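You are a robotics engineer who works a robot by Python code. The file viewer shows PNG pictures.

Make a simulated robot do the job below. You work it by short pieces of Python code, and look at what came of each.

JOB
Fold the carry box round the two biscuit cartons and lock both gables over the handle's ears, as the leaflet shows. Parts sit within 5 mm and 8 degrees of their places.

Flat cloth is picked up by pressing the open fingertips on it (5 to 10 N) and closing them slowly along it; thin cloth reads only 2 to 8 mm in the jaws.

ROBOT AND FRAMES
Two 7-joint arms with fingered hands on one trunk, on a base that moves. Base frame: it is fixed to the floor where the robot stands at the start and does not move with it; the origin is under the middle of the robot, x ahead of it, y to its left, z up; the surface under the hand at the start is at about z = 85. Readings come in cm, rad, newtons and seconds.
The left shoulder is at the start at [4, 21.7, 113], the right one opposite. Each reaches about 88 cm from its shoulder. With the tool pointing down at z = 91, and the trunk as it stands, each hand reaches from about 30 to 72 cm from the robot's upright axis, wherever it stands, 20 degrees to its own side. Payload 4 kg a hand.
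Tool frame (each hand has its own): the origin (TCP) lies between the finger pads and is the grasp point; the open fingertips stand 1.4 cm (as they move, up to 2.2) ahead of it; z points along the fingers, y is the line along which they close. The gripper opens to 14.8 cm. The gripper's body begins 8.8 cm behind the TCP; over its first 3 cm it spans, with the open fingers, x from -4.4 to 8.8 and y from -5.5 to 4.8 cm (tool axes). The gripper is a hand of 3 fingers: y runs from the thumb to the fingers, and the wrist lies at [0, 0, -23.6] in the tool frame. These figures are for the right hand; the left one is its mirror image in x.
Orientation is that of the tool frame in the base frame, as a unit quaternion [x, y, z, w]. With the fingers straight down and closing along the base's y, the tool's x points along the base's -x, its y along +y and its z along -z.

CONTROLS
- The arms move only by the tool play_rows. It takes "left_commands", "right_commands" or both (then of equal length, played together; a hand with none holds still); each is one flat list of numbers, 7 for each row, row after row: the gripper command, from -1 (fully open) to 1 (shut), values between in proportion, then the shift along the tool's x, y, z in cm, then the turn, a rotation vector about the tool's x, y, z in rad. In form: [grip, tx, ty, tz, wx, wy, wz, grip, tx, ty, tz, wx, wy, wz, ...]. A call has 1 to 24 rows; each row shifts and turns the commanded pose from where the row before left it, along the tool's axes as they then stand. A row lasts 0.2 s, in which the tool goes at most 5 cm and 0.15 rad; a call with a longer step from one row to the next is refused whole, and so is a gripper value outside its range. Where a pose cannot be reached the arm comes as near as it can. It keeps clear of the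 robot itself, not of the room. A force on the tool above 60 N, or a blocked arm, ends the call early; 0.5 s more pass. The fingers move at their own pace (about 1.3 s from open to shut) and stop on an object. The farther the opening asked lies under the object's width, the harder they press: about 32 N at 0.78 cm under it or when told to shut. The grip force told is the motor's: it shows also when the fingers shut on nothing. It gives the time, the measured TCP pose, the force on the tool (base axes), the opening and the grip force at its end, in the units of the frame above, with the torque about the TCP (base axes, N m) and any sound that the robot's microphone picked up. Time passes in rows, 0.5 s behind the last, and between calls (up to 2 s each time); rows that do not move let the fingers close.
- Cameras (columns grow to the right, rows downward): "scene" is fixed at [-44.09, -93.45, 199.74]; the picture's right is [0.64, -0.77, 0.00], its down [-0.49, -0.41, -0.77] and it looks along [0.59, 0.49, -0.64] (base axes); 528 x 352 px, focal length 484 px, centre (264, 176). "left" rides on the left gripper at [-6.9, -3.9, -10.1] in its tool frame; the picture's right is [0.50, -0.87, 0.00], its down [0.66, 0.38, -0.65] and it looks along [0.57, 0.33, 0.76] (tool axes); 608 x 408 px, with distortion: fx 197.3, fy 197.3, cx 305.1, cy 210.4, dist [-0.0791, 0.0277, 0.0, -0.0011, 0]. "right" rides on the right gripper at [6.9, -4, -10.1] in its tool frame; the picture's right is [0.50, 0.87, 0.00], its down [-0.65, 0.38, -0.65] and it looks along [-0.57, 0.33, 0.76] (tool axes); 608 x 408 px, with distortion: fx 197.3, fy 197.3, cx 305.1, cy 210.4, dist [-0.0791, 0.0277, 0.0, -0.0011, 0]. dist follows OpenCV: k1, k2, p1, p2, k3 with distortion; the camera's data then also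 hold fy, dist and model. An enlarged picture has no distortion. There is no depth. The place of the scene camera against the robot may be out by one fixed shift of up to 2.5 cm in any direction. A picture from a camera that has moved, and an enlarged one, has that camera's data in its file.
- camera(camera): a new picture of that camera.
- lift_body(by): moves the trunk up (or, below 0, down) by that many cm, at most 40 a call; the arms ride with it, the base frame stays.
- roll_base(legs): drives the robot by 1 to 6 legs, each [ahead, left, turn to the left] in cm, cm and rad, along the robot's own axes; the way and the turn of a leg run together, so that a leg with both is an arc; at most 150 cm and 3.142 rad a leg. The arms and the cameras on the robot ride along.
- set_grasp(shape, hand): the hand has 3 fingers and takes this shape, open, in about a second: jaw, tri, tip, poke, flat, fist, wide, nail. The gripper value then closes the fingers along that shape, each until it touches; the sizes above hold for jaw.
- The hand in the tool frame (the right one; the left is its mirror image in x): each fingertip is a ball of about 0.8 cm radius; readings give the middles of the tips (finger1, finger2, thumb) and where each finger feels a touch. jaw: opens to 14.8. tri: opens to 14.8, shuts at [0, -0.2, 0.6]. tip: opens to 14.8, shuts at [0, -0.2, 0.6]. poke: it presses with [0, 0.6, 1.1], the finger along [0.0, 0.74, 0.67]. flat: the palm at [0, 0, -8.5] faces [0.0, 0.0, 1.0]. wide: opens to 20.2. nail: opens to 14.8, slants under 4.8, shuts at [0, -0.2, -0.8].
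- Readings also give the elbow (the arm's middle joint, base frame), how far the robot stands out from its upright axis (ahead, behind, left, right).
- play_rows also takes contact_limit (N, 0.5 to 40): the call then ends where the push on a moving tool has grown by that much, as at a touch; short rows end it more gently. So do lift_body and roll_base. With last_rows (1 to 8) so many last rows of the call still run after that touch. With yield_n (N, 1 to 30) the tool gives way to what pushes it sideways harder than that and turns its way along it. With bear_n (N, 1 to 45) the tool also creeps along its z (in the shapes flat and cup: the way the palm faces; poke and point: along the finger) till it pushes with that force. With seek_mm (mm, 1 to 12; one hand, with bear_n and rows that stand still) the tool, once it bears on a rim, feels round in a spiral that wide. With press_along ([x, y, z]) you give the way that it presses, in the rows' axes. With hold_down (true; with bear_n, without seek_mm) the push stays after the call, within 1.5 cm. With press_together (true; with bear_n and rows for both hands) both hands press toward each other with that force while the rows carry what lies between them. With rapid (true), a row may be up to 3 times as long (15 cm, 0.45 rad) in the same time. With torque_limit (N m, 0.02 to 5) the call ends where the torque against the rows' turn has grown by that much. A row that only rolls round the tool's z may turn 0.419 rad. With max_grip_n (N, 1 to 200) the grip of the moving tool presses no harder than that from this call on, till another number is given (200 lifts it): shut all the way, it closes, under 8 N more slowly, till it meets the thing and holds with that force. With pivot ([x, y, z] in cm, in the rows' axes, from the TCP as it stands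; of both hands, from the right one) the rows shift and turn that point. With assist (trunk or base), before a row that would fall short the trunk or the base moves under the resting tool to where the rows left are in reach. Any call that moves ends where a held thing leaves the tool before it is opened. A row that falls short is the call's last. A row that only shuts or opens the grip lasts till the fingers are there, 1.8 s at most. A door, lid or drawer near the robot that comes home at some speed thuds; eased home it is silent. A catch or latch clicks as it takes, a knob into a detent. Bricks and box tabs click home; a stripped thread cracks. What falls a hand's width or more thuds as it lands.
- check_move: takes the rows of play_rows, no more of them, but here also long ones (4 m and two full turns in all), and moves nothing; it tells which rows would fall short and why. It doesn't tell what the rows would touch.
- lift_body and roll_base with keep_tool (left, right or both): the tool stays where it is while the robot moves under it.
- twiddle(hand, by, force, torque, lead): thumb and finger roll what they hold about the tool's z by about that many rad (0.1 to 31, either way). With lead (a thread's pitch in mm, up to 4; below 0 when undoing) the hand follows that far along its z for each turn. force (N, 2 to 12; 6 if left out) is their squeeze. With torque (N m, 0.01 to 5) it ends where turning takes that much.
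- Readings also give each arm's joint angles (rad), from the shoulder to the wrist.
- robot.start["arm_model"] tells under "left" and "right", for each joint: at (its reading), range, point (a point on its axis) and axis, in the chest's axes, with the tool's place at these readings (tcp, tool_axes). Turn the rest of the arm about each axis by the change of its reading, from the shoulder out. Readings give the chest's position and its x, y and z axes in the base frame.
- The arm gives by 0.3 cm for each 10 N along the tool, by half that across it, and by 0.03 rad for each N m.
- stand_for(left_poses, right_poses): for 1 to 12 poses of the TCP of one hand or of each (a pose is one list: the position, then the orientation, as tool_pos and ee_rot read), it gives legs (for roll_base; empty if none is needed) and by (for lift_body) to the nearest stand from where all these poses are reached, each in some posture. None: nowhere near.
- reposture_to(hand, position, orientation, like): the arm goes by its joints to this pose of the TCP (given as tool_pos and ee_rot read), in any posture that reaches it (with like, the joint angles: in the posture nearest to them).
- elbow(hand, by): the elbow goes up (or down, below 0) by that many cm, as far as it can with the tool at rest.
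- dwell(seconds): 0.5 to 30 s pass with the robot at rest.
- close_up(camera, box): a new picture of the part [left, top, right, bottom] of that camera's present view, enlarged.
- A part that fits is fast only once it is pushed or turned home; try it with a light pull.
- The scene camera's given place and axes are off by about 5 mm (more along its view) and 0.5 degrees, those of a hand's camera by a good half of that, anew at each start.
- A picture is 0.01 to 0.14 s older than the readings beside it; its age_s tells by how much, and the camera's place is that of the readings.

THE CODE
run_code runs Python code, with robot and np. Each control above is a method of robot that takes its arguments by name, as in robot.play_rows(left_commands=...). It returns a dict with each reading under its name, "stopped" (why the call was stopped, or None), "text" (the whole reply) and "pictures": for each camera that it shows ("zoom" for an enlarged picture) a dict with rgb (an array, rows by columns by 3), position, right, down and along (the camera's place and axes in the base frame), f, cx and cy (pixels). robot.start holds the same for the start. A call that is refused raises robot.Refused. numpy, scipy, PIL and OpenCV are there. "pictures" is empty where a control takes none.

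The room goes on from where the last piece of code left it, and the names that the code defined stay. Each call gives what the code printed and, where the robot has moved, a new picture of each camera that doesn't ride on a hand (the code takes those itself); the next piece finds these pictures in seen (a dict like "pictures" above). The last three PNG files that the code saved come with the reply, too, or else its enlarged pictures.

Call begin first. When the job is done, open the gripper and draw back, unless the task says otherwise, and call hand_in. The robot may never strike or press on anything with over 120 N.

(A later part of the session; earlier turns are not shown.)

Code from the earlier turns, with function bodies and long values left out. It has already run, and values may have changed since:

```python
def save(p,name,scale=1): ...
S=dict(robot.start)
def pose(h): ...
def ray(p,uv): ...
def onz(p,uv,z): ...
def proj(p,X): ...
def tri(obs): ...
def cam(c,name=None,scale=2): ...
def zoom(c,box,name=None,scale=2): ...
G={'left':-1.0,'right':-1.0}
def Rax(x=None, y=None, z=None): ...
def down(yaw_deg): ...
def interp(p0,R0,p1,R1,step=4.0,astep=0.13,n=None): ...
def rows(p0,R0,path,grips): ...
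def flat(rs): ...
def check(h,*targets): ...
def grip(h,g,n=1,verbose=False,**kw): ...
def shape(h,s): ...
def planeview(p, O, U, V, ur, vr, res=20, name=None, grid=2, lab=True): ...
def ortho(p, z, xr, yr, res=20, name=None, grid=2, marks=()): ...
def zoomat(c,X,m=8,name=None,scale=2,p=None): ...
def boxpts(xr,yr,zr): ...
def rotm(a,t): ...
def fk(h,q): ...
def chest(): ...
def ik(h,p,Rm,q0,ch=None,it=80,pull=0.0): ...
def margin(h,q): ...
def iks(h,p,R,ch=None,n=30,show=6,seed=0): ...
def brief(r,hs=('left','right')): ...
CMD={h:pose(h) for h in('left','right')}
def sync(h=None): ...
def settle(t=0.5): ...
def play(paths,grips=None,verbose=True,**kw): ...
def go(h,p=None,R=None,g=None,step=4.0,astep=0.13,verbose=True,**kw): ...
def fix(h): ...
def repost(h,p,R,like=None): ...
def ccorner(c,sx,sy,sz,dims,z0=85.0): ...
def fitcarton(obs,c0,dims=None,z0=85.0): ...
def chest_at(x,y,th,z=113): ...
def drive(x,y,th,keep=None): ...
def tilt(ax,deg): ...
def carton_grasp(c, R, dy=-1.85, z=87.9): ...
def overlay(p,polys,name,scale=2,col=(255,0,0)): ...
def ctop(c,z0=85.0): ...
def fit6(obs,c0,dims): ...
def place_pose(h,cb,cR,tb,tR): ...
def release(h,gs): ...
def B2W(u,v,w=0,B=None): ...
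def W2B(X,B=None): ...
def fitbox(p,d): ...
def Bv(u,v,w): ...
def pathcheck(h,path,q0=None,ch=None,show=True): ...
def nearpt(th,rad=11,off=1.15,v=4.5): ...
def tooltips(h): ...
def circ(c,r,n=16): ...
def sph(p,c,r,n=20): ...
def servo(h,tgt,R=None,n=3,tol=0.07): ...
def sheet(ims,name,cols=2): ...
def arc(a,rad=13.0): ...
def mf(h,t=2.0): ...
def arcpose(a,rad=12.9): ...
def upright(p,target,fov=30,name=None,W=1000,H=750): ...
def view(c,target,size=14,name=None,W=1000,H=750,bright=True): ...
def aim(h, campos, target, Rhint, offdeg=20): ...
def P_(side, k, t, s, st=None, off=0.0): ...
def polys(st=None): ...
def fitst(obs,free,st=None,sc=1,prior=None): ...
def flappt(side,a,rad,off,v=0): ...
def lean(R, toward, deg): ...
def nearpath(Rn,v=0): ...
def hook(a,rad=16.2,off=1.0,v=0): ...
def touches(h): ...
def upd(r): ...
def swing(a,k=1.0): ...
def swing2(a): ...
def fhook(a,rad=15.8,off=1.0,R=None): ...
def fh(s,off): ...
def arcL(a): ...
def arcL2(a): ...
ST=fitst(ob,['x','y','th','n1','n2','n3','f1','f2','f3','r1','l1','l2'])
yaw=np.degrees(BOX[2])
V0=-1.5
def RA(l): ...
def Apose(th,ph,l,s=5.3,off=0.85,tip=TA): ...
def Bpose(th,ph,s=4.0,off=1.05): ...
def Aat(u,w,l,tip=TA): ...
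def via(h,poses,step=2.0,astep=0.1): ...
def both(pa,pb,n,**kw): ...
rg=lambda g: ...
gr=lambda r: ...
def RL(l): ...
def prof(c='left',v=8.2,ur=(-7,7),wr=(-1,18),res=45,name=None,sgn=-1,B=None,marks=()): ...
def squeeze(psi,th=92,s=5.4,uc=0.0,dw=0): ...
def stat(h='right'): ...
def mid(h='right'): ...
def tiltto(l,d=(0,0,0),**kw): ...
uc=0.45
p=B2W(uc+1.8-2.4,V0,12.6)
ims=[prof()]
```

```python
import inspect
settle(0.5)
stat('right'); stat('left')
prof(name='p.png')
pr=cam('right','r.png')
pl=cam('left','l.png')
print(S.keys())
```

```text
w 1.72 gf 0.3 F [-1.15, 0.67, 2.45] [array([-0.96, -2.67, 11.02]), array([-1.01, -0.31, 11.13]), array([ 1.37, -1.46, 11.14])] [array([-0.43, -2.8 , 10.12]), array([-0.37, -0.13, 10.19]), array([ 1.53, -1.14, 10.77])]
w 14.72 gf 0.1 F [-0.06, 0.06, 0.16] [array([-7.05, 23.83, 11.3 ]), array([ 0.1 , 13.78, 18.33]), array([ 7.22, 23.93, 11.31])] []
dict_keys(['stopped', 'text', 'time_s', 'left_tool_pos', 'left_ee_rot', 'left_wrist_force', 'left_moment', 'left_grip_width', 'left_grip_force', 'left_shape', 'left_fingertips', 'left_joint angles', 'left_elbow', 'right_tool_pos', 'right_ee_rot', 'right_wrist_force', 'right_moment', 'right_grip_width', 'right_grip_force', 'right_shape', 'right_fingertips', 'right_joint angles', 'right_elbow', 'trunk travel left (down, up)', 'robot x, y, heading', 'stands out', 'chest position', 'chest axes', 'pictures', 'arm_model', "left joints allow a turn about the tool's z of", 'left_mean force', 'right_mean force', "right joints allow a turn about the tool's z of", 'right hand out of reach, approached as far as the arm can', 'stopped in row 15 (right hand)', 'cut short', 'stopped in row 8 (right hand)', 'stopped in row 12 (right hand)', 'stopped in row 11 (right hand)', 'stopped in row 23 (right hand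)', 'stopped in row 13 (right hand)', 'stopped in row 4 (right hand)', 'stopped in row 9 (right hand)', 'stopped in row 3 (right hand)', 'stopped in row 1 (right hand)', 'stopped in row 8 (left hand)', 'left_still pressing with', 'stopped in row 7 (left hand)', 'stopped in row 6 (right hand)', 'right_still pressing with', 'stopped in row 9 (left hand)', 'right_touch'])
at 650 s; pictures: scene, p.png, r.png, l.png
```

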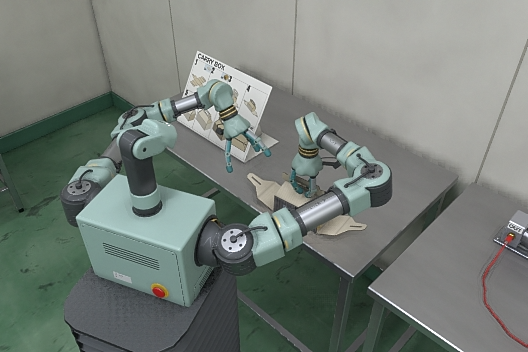

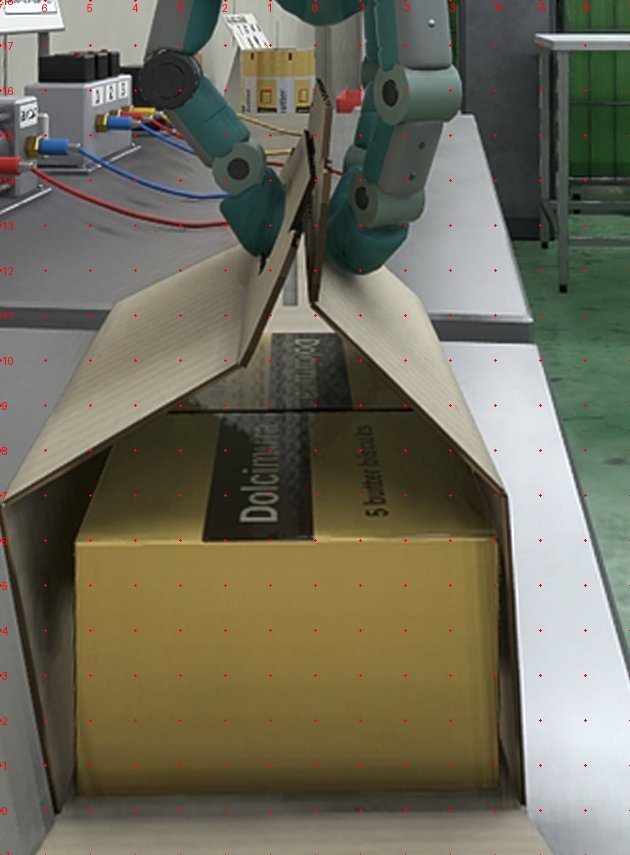

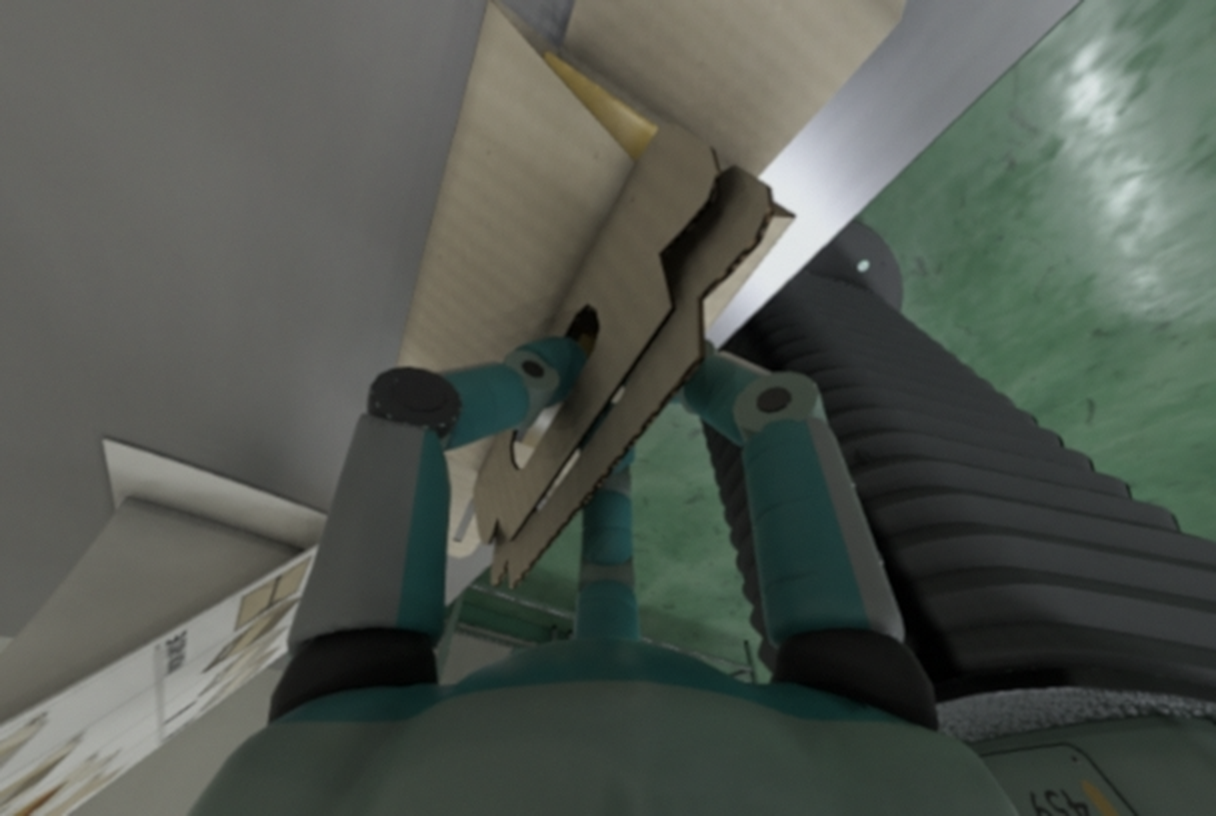

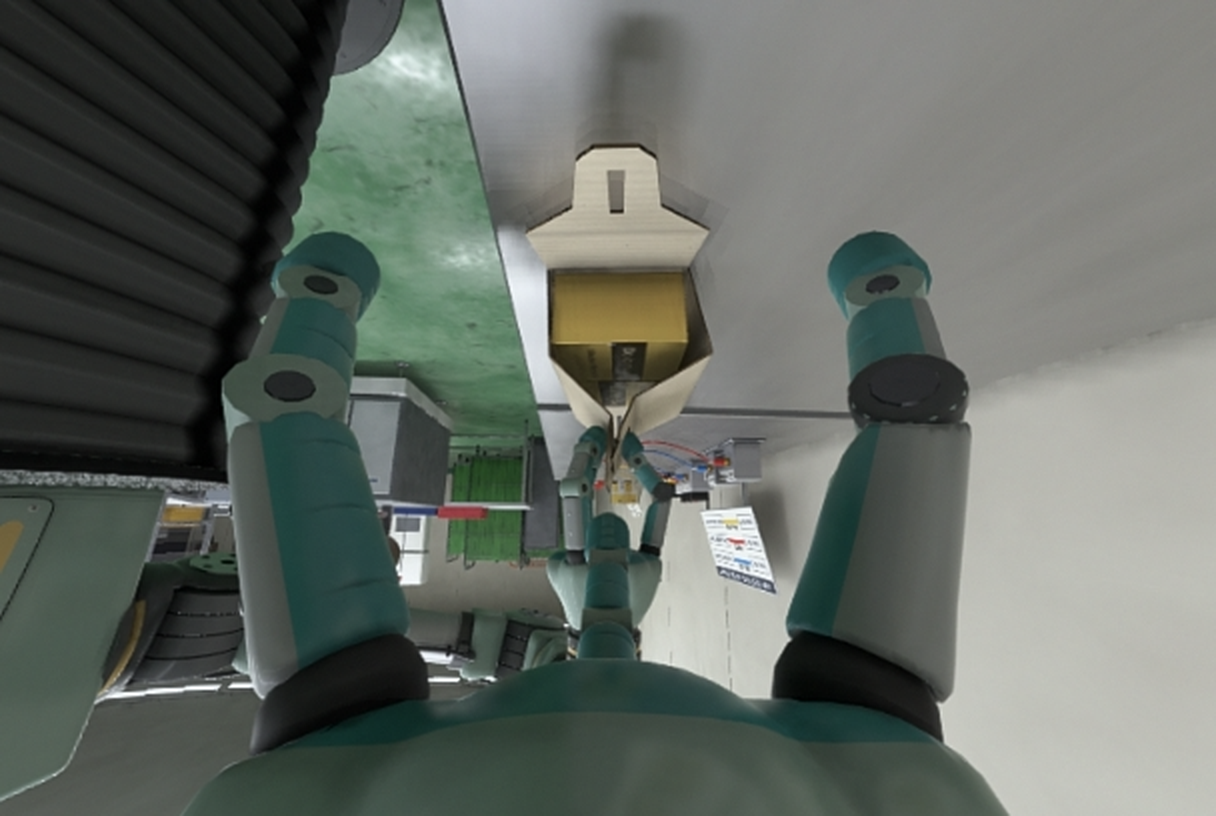

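```python
from scipy.spatial.transform import Rotation as Rot
print(G, CMD['right'][0], W2B(CMD['right'][0]) if callable(W2B) else None)
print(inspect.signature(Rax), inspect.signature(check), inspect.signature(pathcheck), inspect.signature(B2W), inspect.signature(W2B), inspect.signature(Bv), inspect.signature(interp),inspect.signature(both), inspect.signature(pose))
print(type(CMD['right'][1]), CMD['right'][1])
print(RA(0), RL(35), down(90))
import dis
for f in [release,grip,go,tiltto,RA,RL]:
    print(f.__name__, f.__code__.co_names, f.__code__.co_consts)
print(S['text'])
```

```text
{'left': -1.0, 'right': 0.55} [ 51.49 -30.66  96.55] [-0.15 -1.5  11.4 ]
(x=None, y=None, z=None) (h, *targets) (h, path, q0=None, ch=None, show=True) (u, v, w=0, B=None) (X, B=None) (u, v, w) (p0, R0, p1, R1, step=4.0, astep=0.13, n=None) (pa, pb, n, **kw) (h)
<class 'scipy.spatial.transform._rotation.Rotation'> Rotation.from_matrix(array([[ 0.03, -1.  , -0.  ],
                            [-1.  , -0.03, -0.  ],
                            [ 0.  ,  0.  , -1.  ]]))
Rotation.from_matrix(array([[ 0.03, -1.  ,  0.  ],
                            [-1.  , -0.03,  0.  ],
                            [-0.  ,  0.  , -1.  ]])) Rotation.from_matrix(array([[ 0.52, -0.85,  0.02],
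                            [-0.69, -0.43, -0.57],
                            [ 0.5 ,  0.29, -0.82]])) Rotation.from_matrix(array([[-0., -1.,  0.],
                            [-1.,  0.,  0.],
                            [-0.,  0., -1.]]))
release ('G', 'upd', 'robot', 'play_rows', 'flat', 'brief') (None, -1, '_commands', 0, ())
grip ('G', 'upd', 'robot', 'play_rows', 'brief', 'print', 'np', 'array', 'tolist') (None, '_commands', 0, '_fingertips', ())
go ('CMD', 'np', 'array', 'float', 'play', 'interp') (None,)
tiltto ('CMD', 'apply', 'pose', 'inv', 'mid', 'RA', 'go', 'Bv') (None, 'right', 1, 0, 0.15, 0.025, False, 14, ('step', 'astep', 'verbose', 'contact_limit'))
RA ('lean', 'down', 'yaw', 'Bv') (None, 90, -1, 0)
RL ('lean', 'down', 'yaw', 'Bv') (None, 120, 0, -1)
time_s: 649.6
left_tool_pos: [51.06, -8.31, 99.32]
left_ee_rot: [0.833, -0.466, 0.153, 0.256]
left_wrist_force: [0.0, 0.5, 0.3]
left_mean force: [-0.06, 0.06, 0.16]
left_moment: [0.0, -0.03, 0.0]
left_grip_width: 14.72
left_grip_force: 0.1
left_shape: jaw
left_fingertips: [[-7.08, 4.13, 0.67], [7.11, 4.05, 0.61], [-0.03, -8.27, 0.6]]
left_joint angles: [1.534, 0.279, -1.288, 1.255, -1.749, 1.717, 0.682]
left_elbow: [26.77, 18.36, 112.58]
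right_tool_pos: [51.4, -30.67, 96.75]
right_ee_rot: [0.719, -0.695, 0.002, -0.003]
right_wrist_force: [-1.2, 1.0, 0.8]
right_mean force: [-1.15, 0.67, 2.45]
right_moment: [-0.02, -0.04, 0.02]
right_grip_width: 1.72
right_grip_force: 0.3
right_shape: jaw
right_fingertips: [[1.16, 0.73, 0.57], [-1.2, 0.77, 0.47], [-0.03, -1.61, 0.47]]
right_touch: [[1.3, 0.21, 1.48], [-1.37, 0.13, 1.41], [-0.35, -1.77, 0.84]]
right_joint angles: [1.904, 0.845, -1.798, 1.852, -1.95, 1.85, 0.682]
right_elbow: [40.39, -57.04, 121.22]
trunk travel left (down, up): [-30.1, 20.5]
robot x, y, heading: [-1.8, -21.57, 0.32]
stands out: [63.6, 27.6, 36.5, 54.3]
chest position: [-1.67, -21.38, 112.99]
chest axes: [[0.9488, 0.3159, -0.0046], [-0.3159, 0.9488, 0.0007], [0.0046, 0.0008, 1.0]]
at 650 s; pictures: none, as the robot has not moved
```

```python
def RLp(l): return lean(down(90+yaw),Bv(0,-1,0),l)
print(RLp(45).as_matrix().round(2))
def tipsat(u,v,w,R): return B2W(u,v,w)-0.6*R.apply([0,0,1])
R=RLp(45); z=R.apply([0,0,1])
pin=tipsat(-0.35,5.3,12.8,R)
print(check('left',(pin-9*z,R),(pin,R)))
go('left',g=0.38,p=B2W(0,20,17))
go('left',pin-9*z,R,step=2.5)
settle(0.5)
stat('left'); stat('right')
cam('left','l.png'); cam('right','r.png');
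```

```text
[[ 0.02 -1.    0.02]
 [-0.71 -0.03 -0.71]
 [ 0.71  0.   -0.71]]
every row is in reach
left fingertips at the last pose, as now bent (base frame): [[46.7, -18.9, 93.2], [47.1, -28.9, 103.3], [59.2, -23.5, 98.2]]
{'stopped': None, 'text': 'every row is in reach\nleft fingertips at the last pose, as now bent (base frame): [[46.7, -18.9, 93.2], [47.1, -28.9, 103.3], [59.2, -23.5, 98.2]]', 'every row is in reach': '', 'left fingertips at the last pose, as now bent (base frame)': [[46.7, -18.9, 93.2], [47.1, -28.9, 103.3], [59.2, -23.5, 98.2]], 'pictures': {}}
t=650.5 stopped=None
 left pos [ 50.86  -9.28 102.02] q [0.833, -0.466, 0.153, 0.256] F [ 0.3 -0.7 -0.1] M [0.   0.   0.04] w 11.37 gf 0.1
 right_touch: [[1.28, 0.16, 1.57], [-1.27, 0.22, 1.44], [-0.17, -1.83, 0.82]]
t=652.5 stopped=None
 left pos [ 50.81 -16.94 104.7 ] q [0.664, -0.642, 0.273, 0.269] F [ 0.9  0.3 -0.6] M [0.07 0.   0.02] w 4.58 gf 0.0
 right_touch: [[1.32, 0.21, 1.41], None, [-0.17, -1.8, 0.78]]
w 4.58 gf 0.1 F [0.49, -0.25, -0.05] [array([-1.97, 13.58, 17.36]), array([-1.95,  9.9 , 20.99]), array([ 2.62, 11.83, 19.09])] []
w 1.69 gf 1.0 F [-0.47, -0.07, 1.9] [array([-0.95, -2.7 , 11.  ]), array([-1.  , -0.34, 11.11]), array([ 1.38, -1.49, 11.12])] [array([-0.52, -2.85, 10.12]), array([-0.39, -0.25, 10.27]), array([ 1.6 , -1.31, 10.78])]
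at 653 s; pictures: scene, l.png, r.png
```

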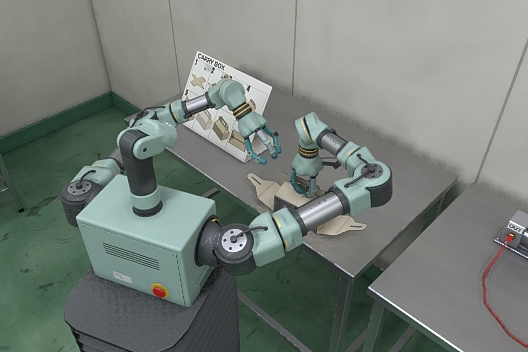

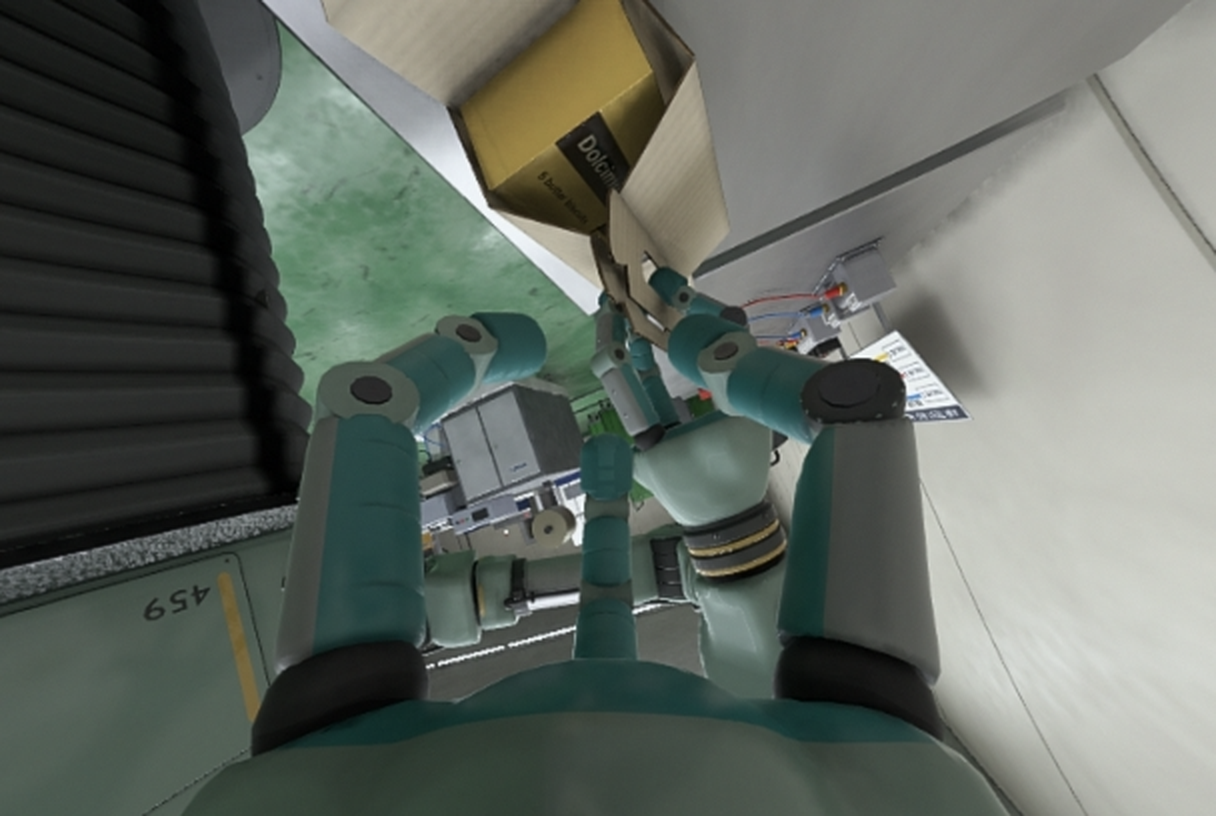

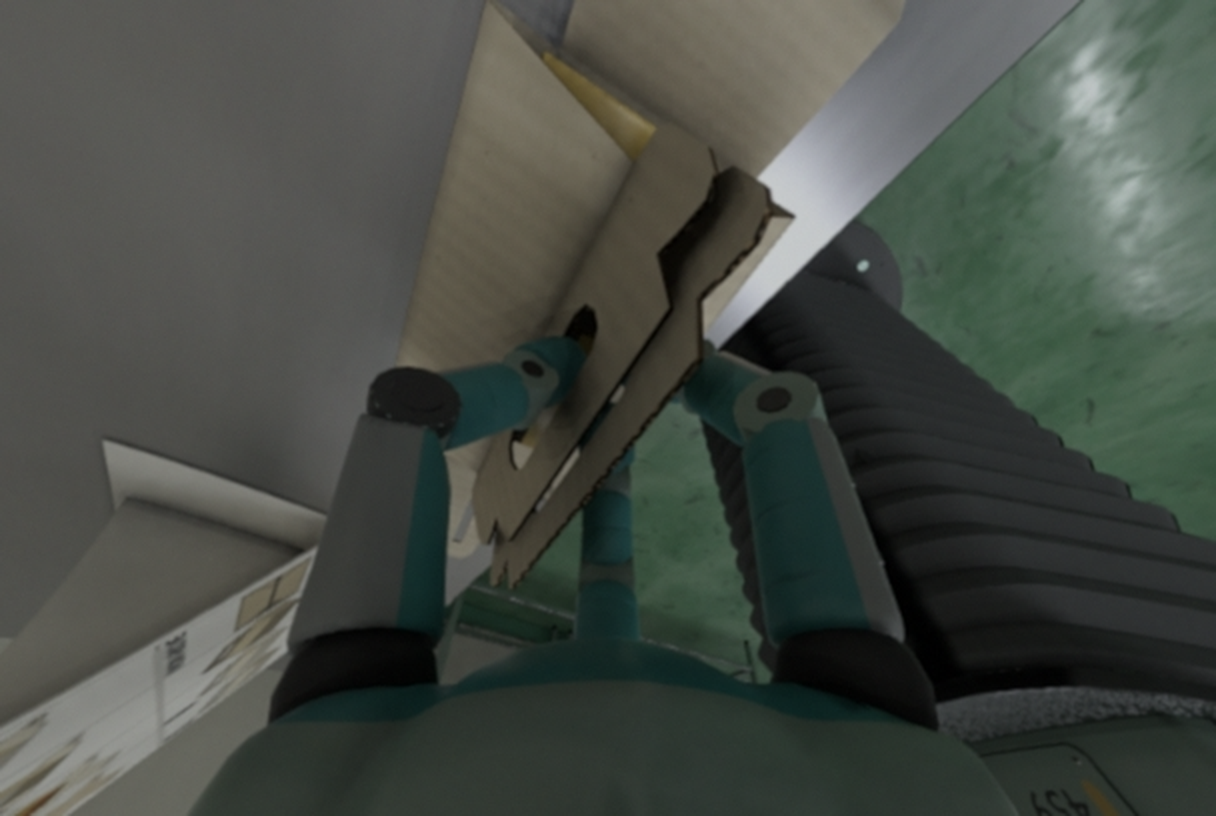

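```python
print(ST)
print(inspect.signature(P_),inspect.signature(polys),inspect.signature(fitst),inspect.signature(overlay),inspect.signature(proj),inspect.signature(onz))
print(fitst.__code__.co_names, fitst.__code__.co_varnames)
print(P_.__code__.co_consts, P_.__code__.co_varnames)
pv=view('left',B2W(0,5,11),size=20,name='v.png')
print(type(pv), pv.keys() if isinstance(pv,dict) else None)
```

```text
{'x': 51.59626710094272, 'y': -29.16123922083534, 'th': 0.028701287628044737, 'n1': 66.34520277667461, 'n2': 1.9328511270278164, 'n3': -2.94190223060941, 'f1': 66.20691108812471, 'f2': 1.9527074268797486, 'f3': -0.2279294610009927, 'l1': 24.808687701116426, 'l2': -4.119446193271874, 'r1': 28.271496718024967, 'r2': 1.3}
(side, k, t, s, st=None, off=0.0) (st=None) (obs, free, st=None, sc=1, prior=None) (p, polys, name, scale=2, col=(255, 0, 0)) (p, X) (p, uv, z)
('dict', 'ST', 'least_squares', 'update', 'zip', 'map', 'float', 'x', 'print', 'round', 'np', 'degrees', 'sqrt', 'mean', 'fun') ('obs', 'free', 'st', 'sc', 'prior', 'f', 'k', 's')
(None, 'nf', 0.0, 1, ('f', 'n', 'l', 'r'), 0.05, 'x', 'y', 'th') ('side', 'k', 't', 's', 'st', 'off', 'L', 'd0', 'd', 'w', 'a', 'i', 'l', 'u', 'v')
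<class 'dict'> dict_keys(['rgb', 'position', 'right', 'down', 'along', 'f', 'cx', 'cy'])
at 653 s; pictures: v.png
```

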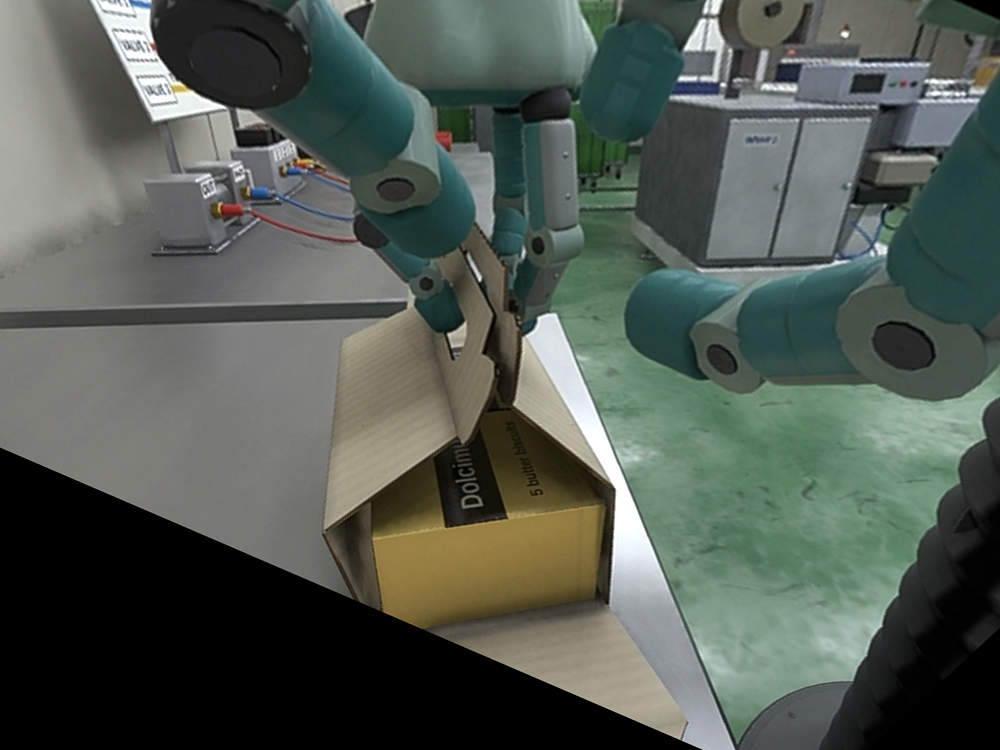

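```python
st=dict(ST); st.update(x=52.05,y=-29.6,n1=93.7,n2=41,n3=-45,f1=79,f2=72,f3=-39)
for k in (1,2,3): print(k, W2B(P_('n',k,0,0,st)), W2B(P_('n',k,1,2,st)), W2B(P_('f',k,1,2,st)))
overlay(pv,polys(st),'o.png',scale=1)
for i,pg in enumerate(polys(st)):
    if i in (1,2,3,9,10): print(i,np.array([W2B(q) for q in pg]).round(2).tolist())
```

```text
1 [-4.78 -0.45 -0.05] [-4.65  0.55  1.95] [6.04 0.55 1.91]
2 [-4.33 -0.45  6.94] [-2.92  0.55  8.36] [5.25 0.55 7.79]
3 [-0.11 -0.45 11.2 ] [-0.12  0.55 13.2 ] [ 1.    0.55 11.58]
1 [[-4.33, 7.93, 6.94], [-0.11, 6.75, 11.2], [-0.11, -7.65, 11.2], [-4.33, -8.83, 6.94], [-4.33, 7.93, 6.94]]
2 [[-0.11, 6.75, 11.2], [-0.11, 7.67, 11.47], [-0.11, 8.0, 11.98], [-0.12, 8.0, 13.77], [-0.12, 7.63, 14.5], [-0.13, 7.08, 14.73], [-0.12, 5.58, 14.3], [-0.13, 5.0, 15.73], [-0.13, -5.9, 15.73], [-0.12, -6.48, 14.3], [-0.13, -7.98, 14.73], [-0.12, -8.53, 14.5], [-0.12, -8.9, 13.77], [-0.11, -8.9, 11.98], [-0.11, -8.57, 11.47], [-0.11, -7.65, 11.2], [-0.11, 6.75, 11.2]]
3 [[-0.11, 2.4, 12.35], [-0.12, 3.13, 13.2], [-0.12, 2.4, 14.08], [-0.12, -3.3, 14.08], [-0.12, -4.03, 13.2], [-0.11, -3.3, 12.35], [-0.11, 2.4, 12.35]]
9 [[5.64, 14.5, 2.9], [2.56, 17.68, 4.1], [1.97, 21.61, 5.58], [1.25, 22.36, 5.86], [-0.37, 22.36, 5.86], [-1.09, 21.61, 5.58], [-1.68, 17.68, 4.1], [-4.76, 14.5, 2.9], [5.64, 14.5, 2.9]]
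10 [[0.76, 17.05, 3.86], [0.76, 20.96, 5.33], [0.12, 20.96, 5.33], [0.12, 17.05, 3.86], [0.76, 17.05, 3.86]]
at 653 s; pictures: o.png
```

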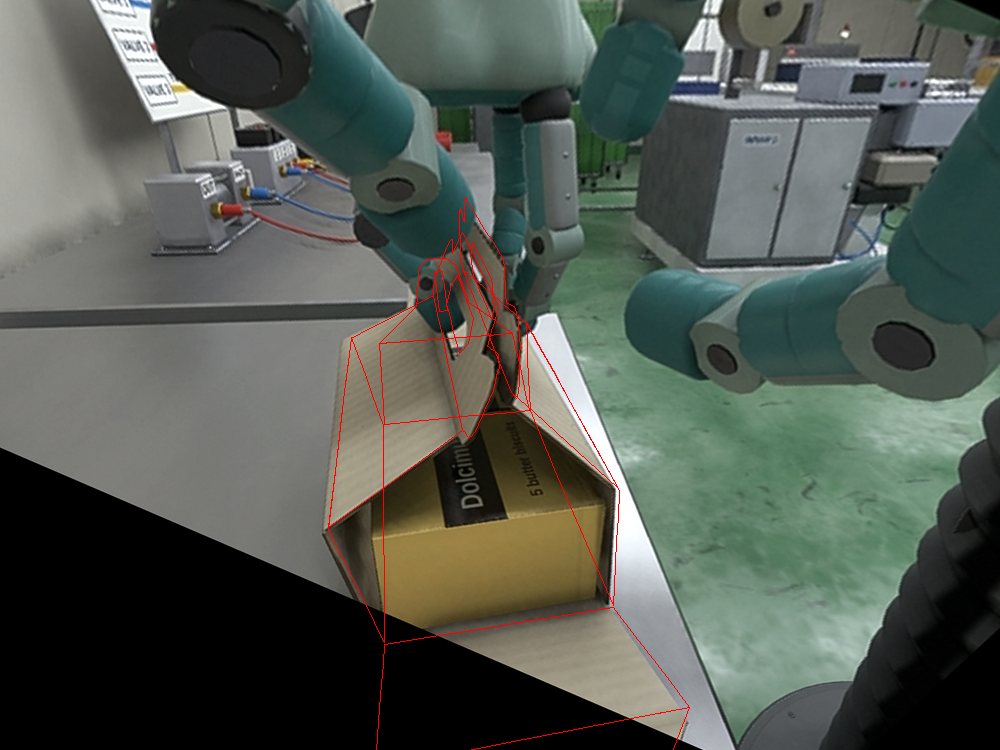

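```python
STL=dict(st)
R=RLp(45); z=R.apply([0,0,1])
pin=tipsat(-0.3,5.1,12.75,R)
r=go('left',pin-4*z,R,step=1.2,contact_limit=3)
settle(0.5); stat('left')
view('left',B2W(0,5,12),size=16,name='v.png');
cam('right','r.png');
```

```text
t=655.8 stopped=None
 left pos [ 51.   -20.8  101.05] q [0.664, -0.644, 0.273, 0.265] F [0.2 1.2 0.3] M [ 0.03 -0.01  0.01] w 4.58 gf 0.0
 right_touch: [None, None, [-0.22, -1.79, 0.82]]
w 4.58 gf 0.1 F [-0.19, -0.05, 0.11] [array([-1.84,  9.77, 13.66]), array([-1.84,  6.08, 17.28]), array([ 2.75,  8.02, 15.42])] []
at 656 s; pictures: scene, v.png, r.png
```

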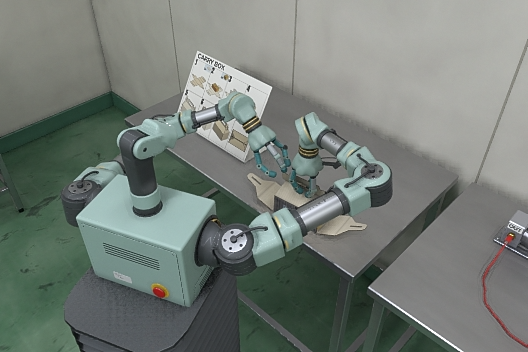

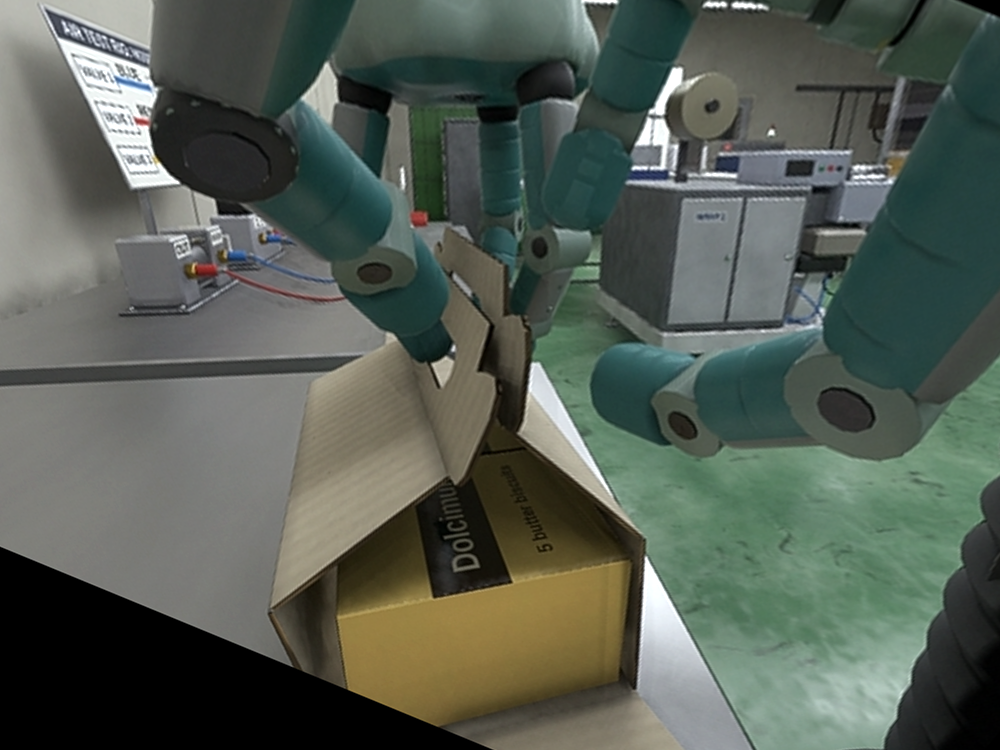

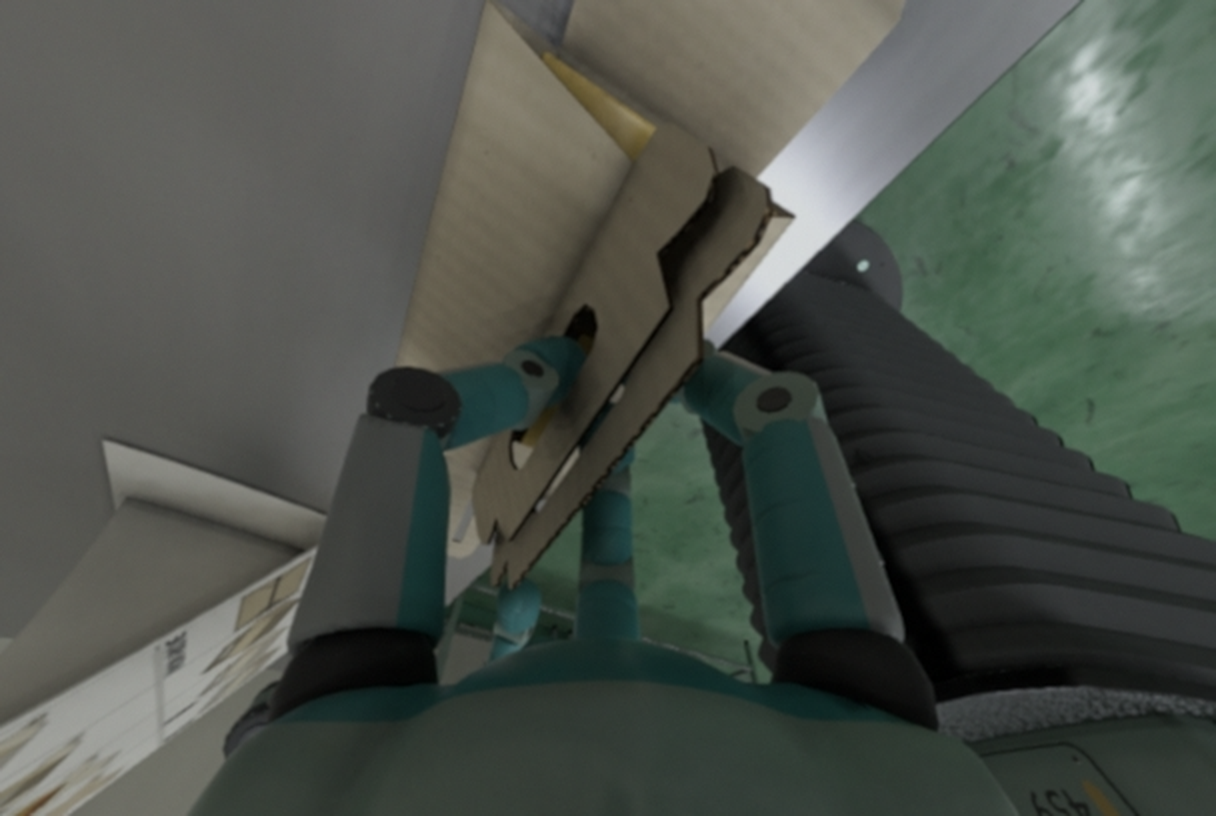

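```python
r=go('left',pin,R,step=0.8,contact_limit=3)
settle(0.5); stat('left'); stat('right')
view('left',B2W(0,5,12),size=14,name='v.png');
cam('right','r.png');
```

```text
t=658.5 stopped=stopped in row 5 (left hand): the force on the tool changed by as much as was asked (hand on the other arm); the commanded pose now lies on the row's line, as far along as the tool got
 left pos [ 51.2  -23.14  98.83] q [0.663, -0.644, 0.273, 0.265] F [ 0.2  2.  -0.2] M [-0.01  0.03 -0.02] w 4.62 gf 0.0
 left_touch: [None, [3.5, 1.98, 0.59], None]
 right_touch: [[1.24, 0.21, 1.51], [-4.74, 1.93, -4.17], [-0.24, -1.75, 0.61]]
  ! stopped in row 5 (left hand): the force on the tool changed by as much as was asked (hand on the other arm); the commanded pose now lies on the row's line, as far along as the tool got
w 4.62 gf 0.1 F [0.8, 1.87, -0.91] [array([-1.74,  7.46, 11.49]), array([-1.72,  3.85, 15.15]), array([ 2.84,  5.69, 13.24])] [None, array([-2.29,  3.18, 15.74]), None]
w 1.69 gf 0.5 F [-1.68, -1.75, 1.45] [array([-0.99, -2.81, 10.97]), array([-0.98, -0.49, 11.08]), array([ 1.34, -1.61, 11.1 ])] [array([-0.45, -2.98, 10.06]), array([-2.38,  3.17, 15.59]), array([ 1.49, -1.32, 10.98])]
at 659 s; pictures: scene, v.png, r.png
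```

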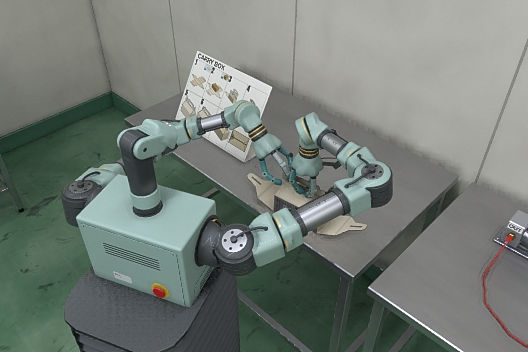

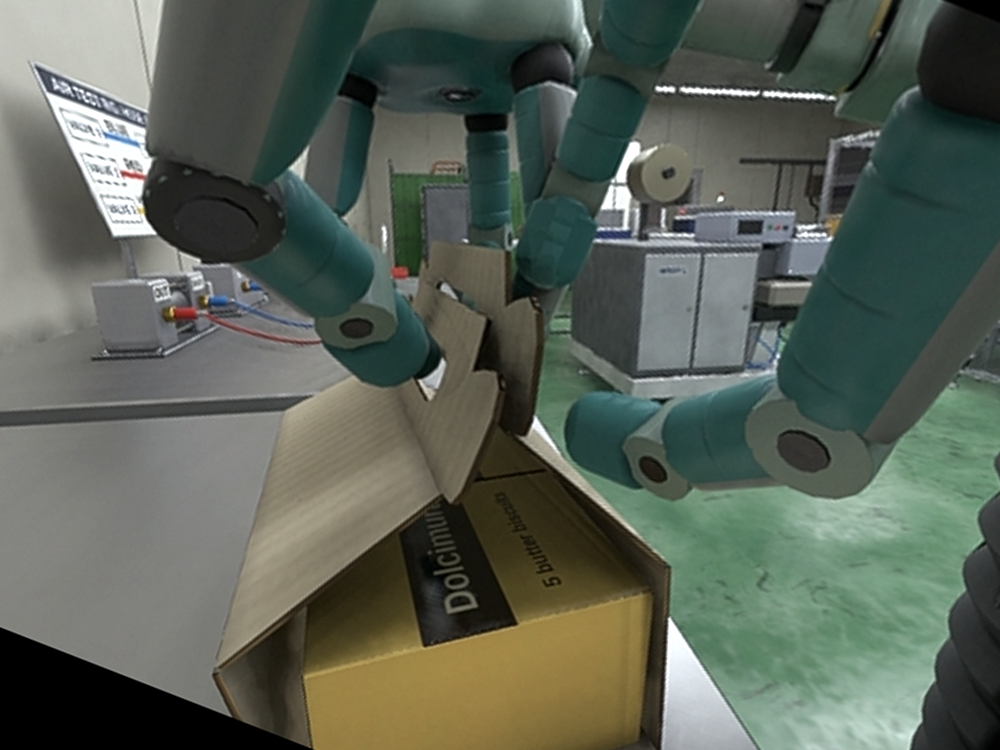

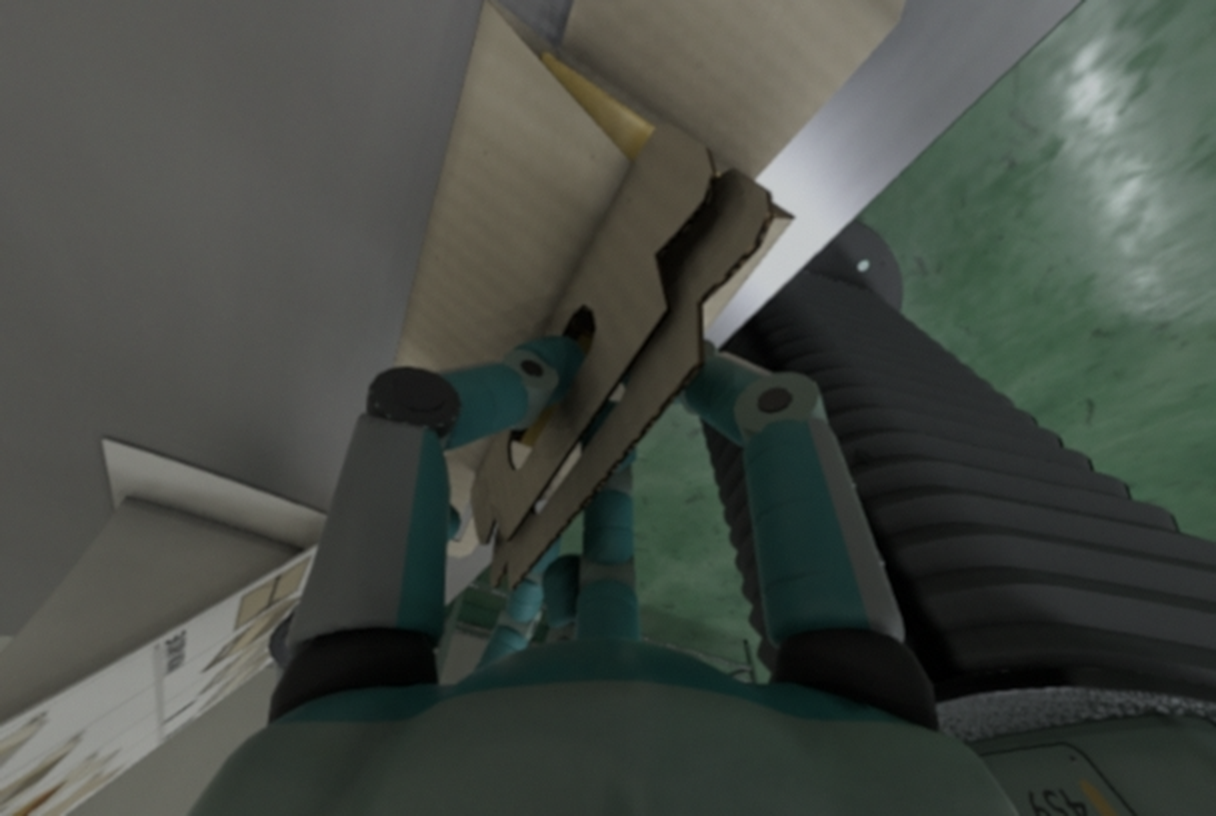

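```python
go('left',CMD['left'][0]+Bv(0,0.2,0),g=0.62,verbose=False)
grip('left',0.62,2); stat('left')
pin=tipsat(-0.4,5.3,12.7,R)
r=go('left',pin,R,step=0.4,contact_limit=3,verbose=False); print(r['stopped'])
settle(0.5); stat('left')
r=grip('left',1.0,3,max_grip_n=14); settle(0.5)
stat('left'); stat('right')
view('left',B2W(0,5,12),size=14,name='v.png');
cam('right','r.png');
```

```text
w 2.84 gf 0.0 F [0.29, 0.03, 0.31] [array([-1.3 ,  7.2 , 11.98]), array([-1.26,  4.44, 14.52]), array([ 1.97,  5.79, 13.15])] []
None
w 2.73 gf 0.0 F [0.23, 1.47, 0.92] [array([-1.46,  6.74, 11.4 ]), array([-1.48,  4.08, 14.03]), array([ 1.8 ,  5.3 , 12.67])] [None, array([-2.39,  3.27, 15.98]), None]
w 0.94 gf 14.3 F [2.88, -1.58, 0.16] [array([-0.53,  5.82, 12.35]), array([-0.55,  4.95, 12.9 ]), array([ 1.22,  5.41, 12.6 ])] [None, None, array([ 0.8 ,  5.33, 12.44])]
w 3.37 gf 0.0 F [-3.21, 1.58, 3.92] [array([-1.46, -3.63, 11.27]), array([-1.62,  0.54, 11.18]), array([ 2.27, -1.43, 11.21])] [None, None, array([ 2.33, -1.18, 10.67])]
at 665 s; pictures: scene, v.png, r.png
```

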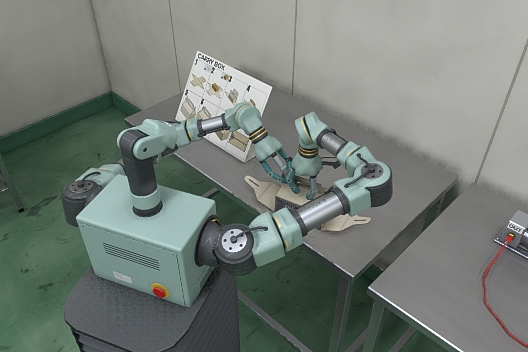

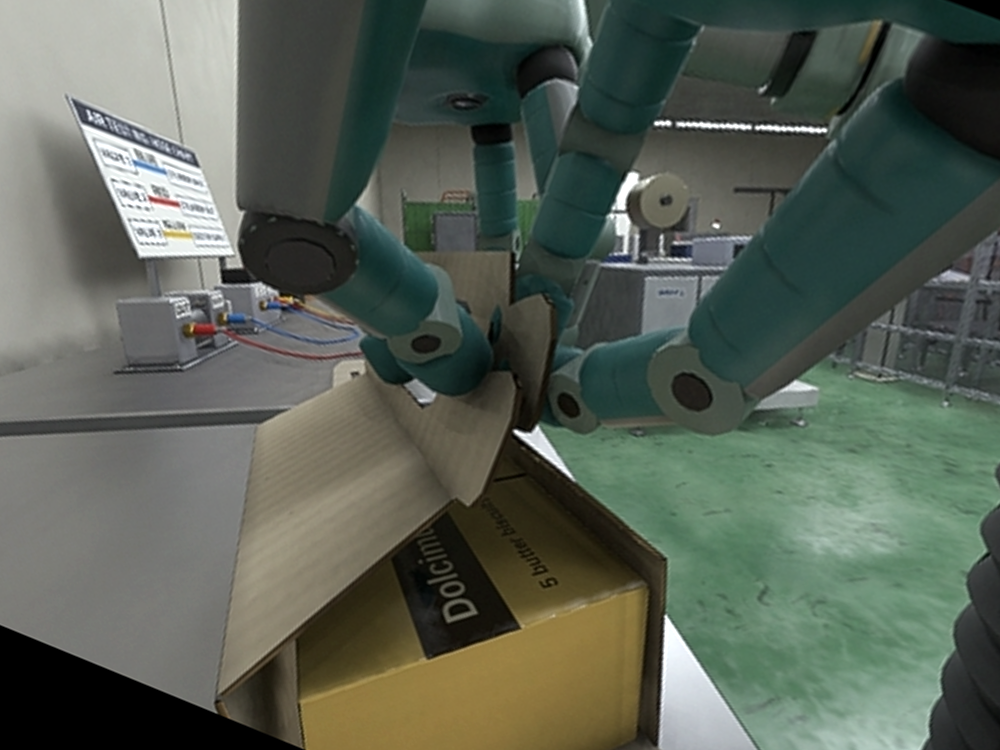

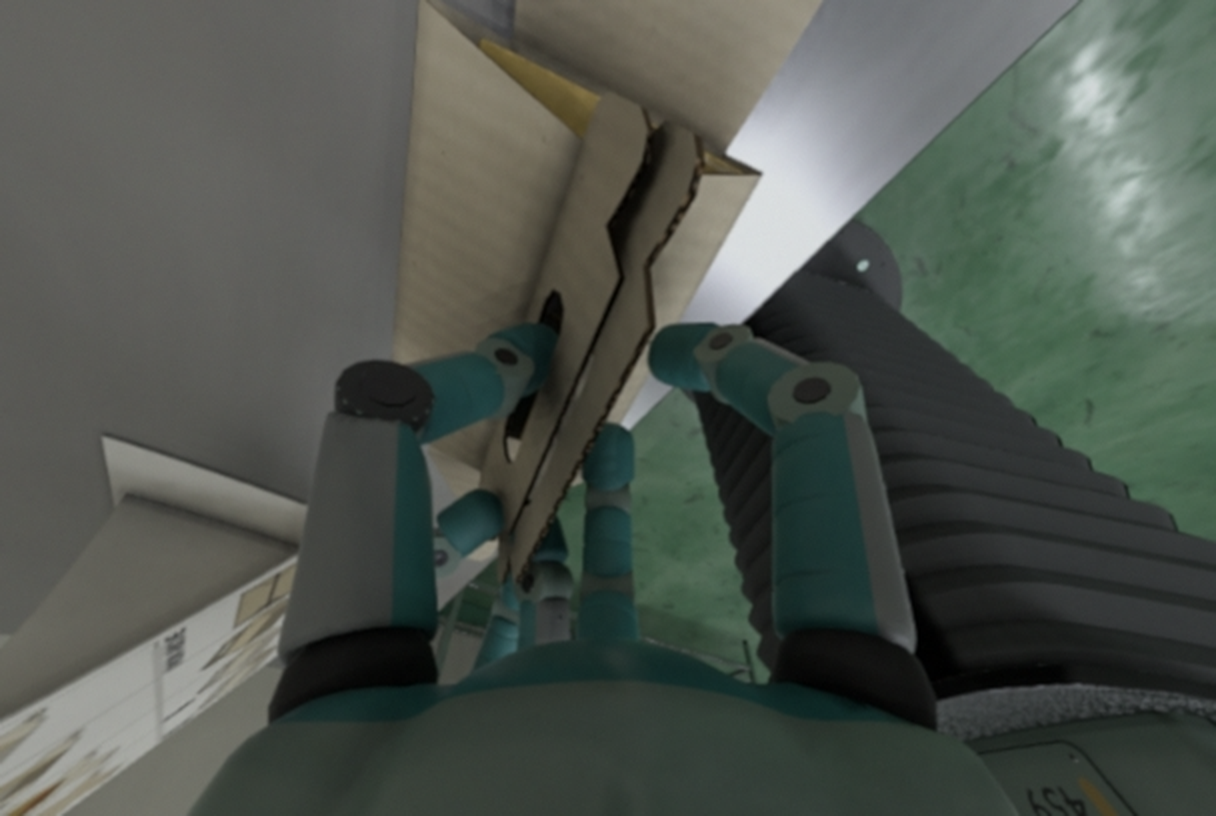

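```python
for i in range(3):
    r=go('right',CMD['right'][0]+Bv(0,0,0.3),step=0.15,verbose=False); settle(0.5)
    stat('right')
stat('left')
view('left',B2W(0,5,12),size=14,name='v.png');
cam('right','r.png');
```

```text
w 3.23 gf 0.0 F [-2.33, 1.29, 1.37] [array([-1.62, -3.62, 11.58]), array([-1.77,  0.55, 11.49]), array([ 2.15, -1.5 , 11.47])] [None, None, array([ 2.02, -1.25, 11.03])]
w 3.37 gf 0.0 F [0.16, 0.11, 0.01] [array([-1.51, -3.7 , 11.74]), array([-1.65,  0.47, 11.64]), array([ 2.26, -1.62, 11.61])] []
w 3.37 gf 0.0 F [0.15, -0.46, -0.65] [array([-1.43, -3.76, 12.12]), array([-1.57,  0.41, 12.02]), array([ 2.34, -1.68, 11.99])] []
w 0.76 gf 10.1 F [-0.48, -0.03, 1.4] [array([-0.55,  5.78, 12.51]), array([-0.64,  4.89, 13.14]), array([ 1.05,  5.47, 12.8 ])] [None, None, array([ 0.44,  5.51, 12.66])]
at 669 s; pictures: scene, v.png, r.png
```

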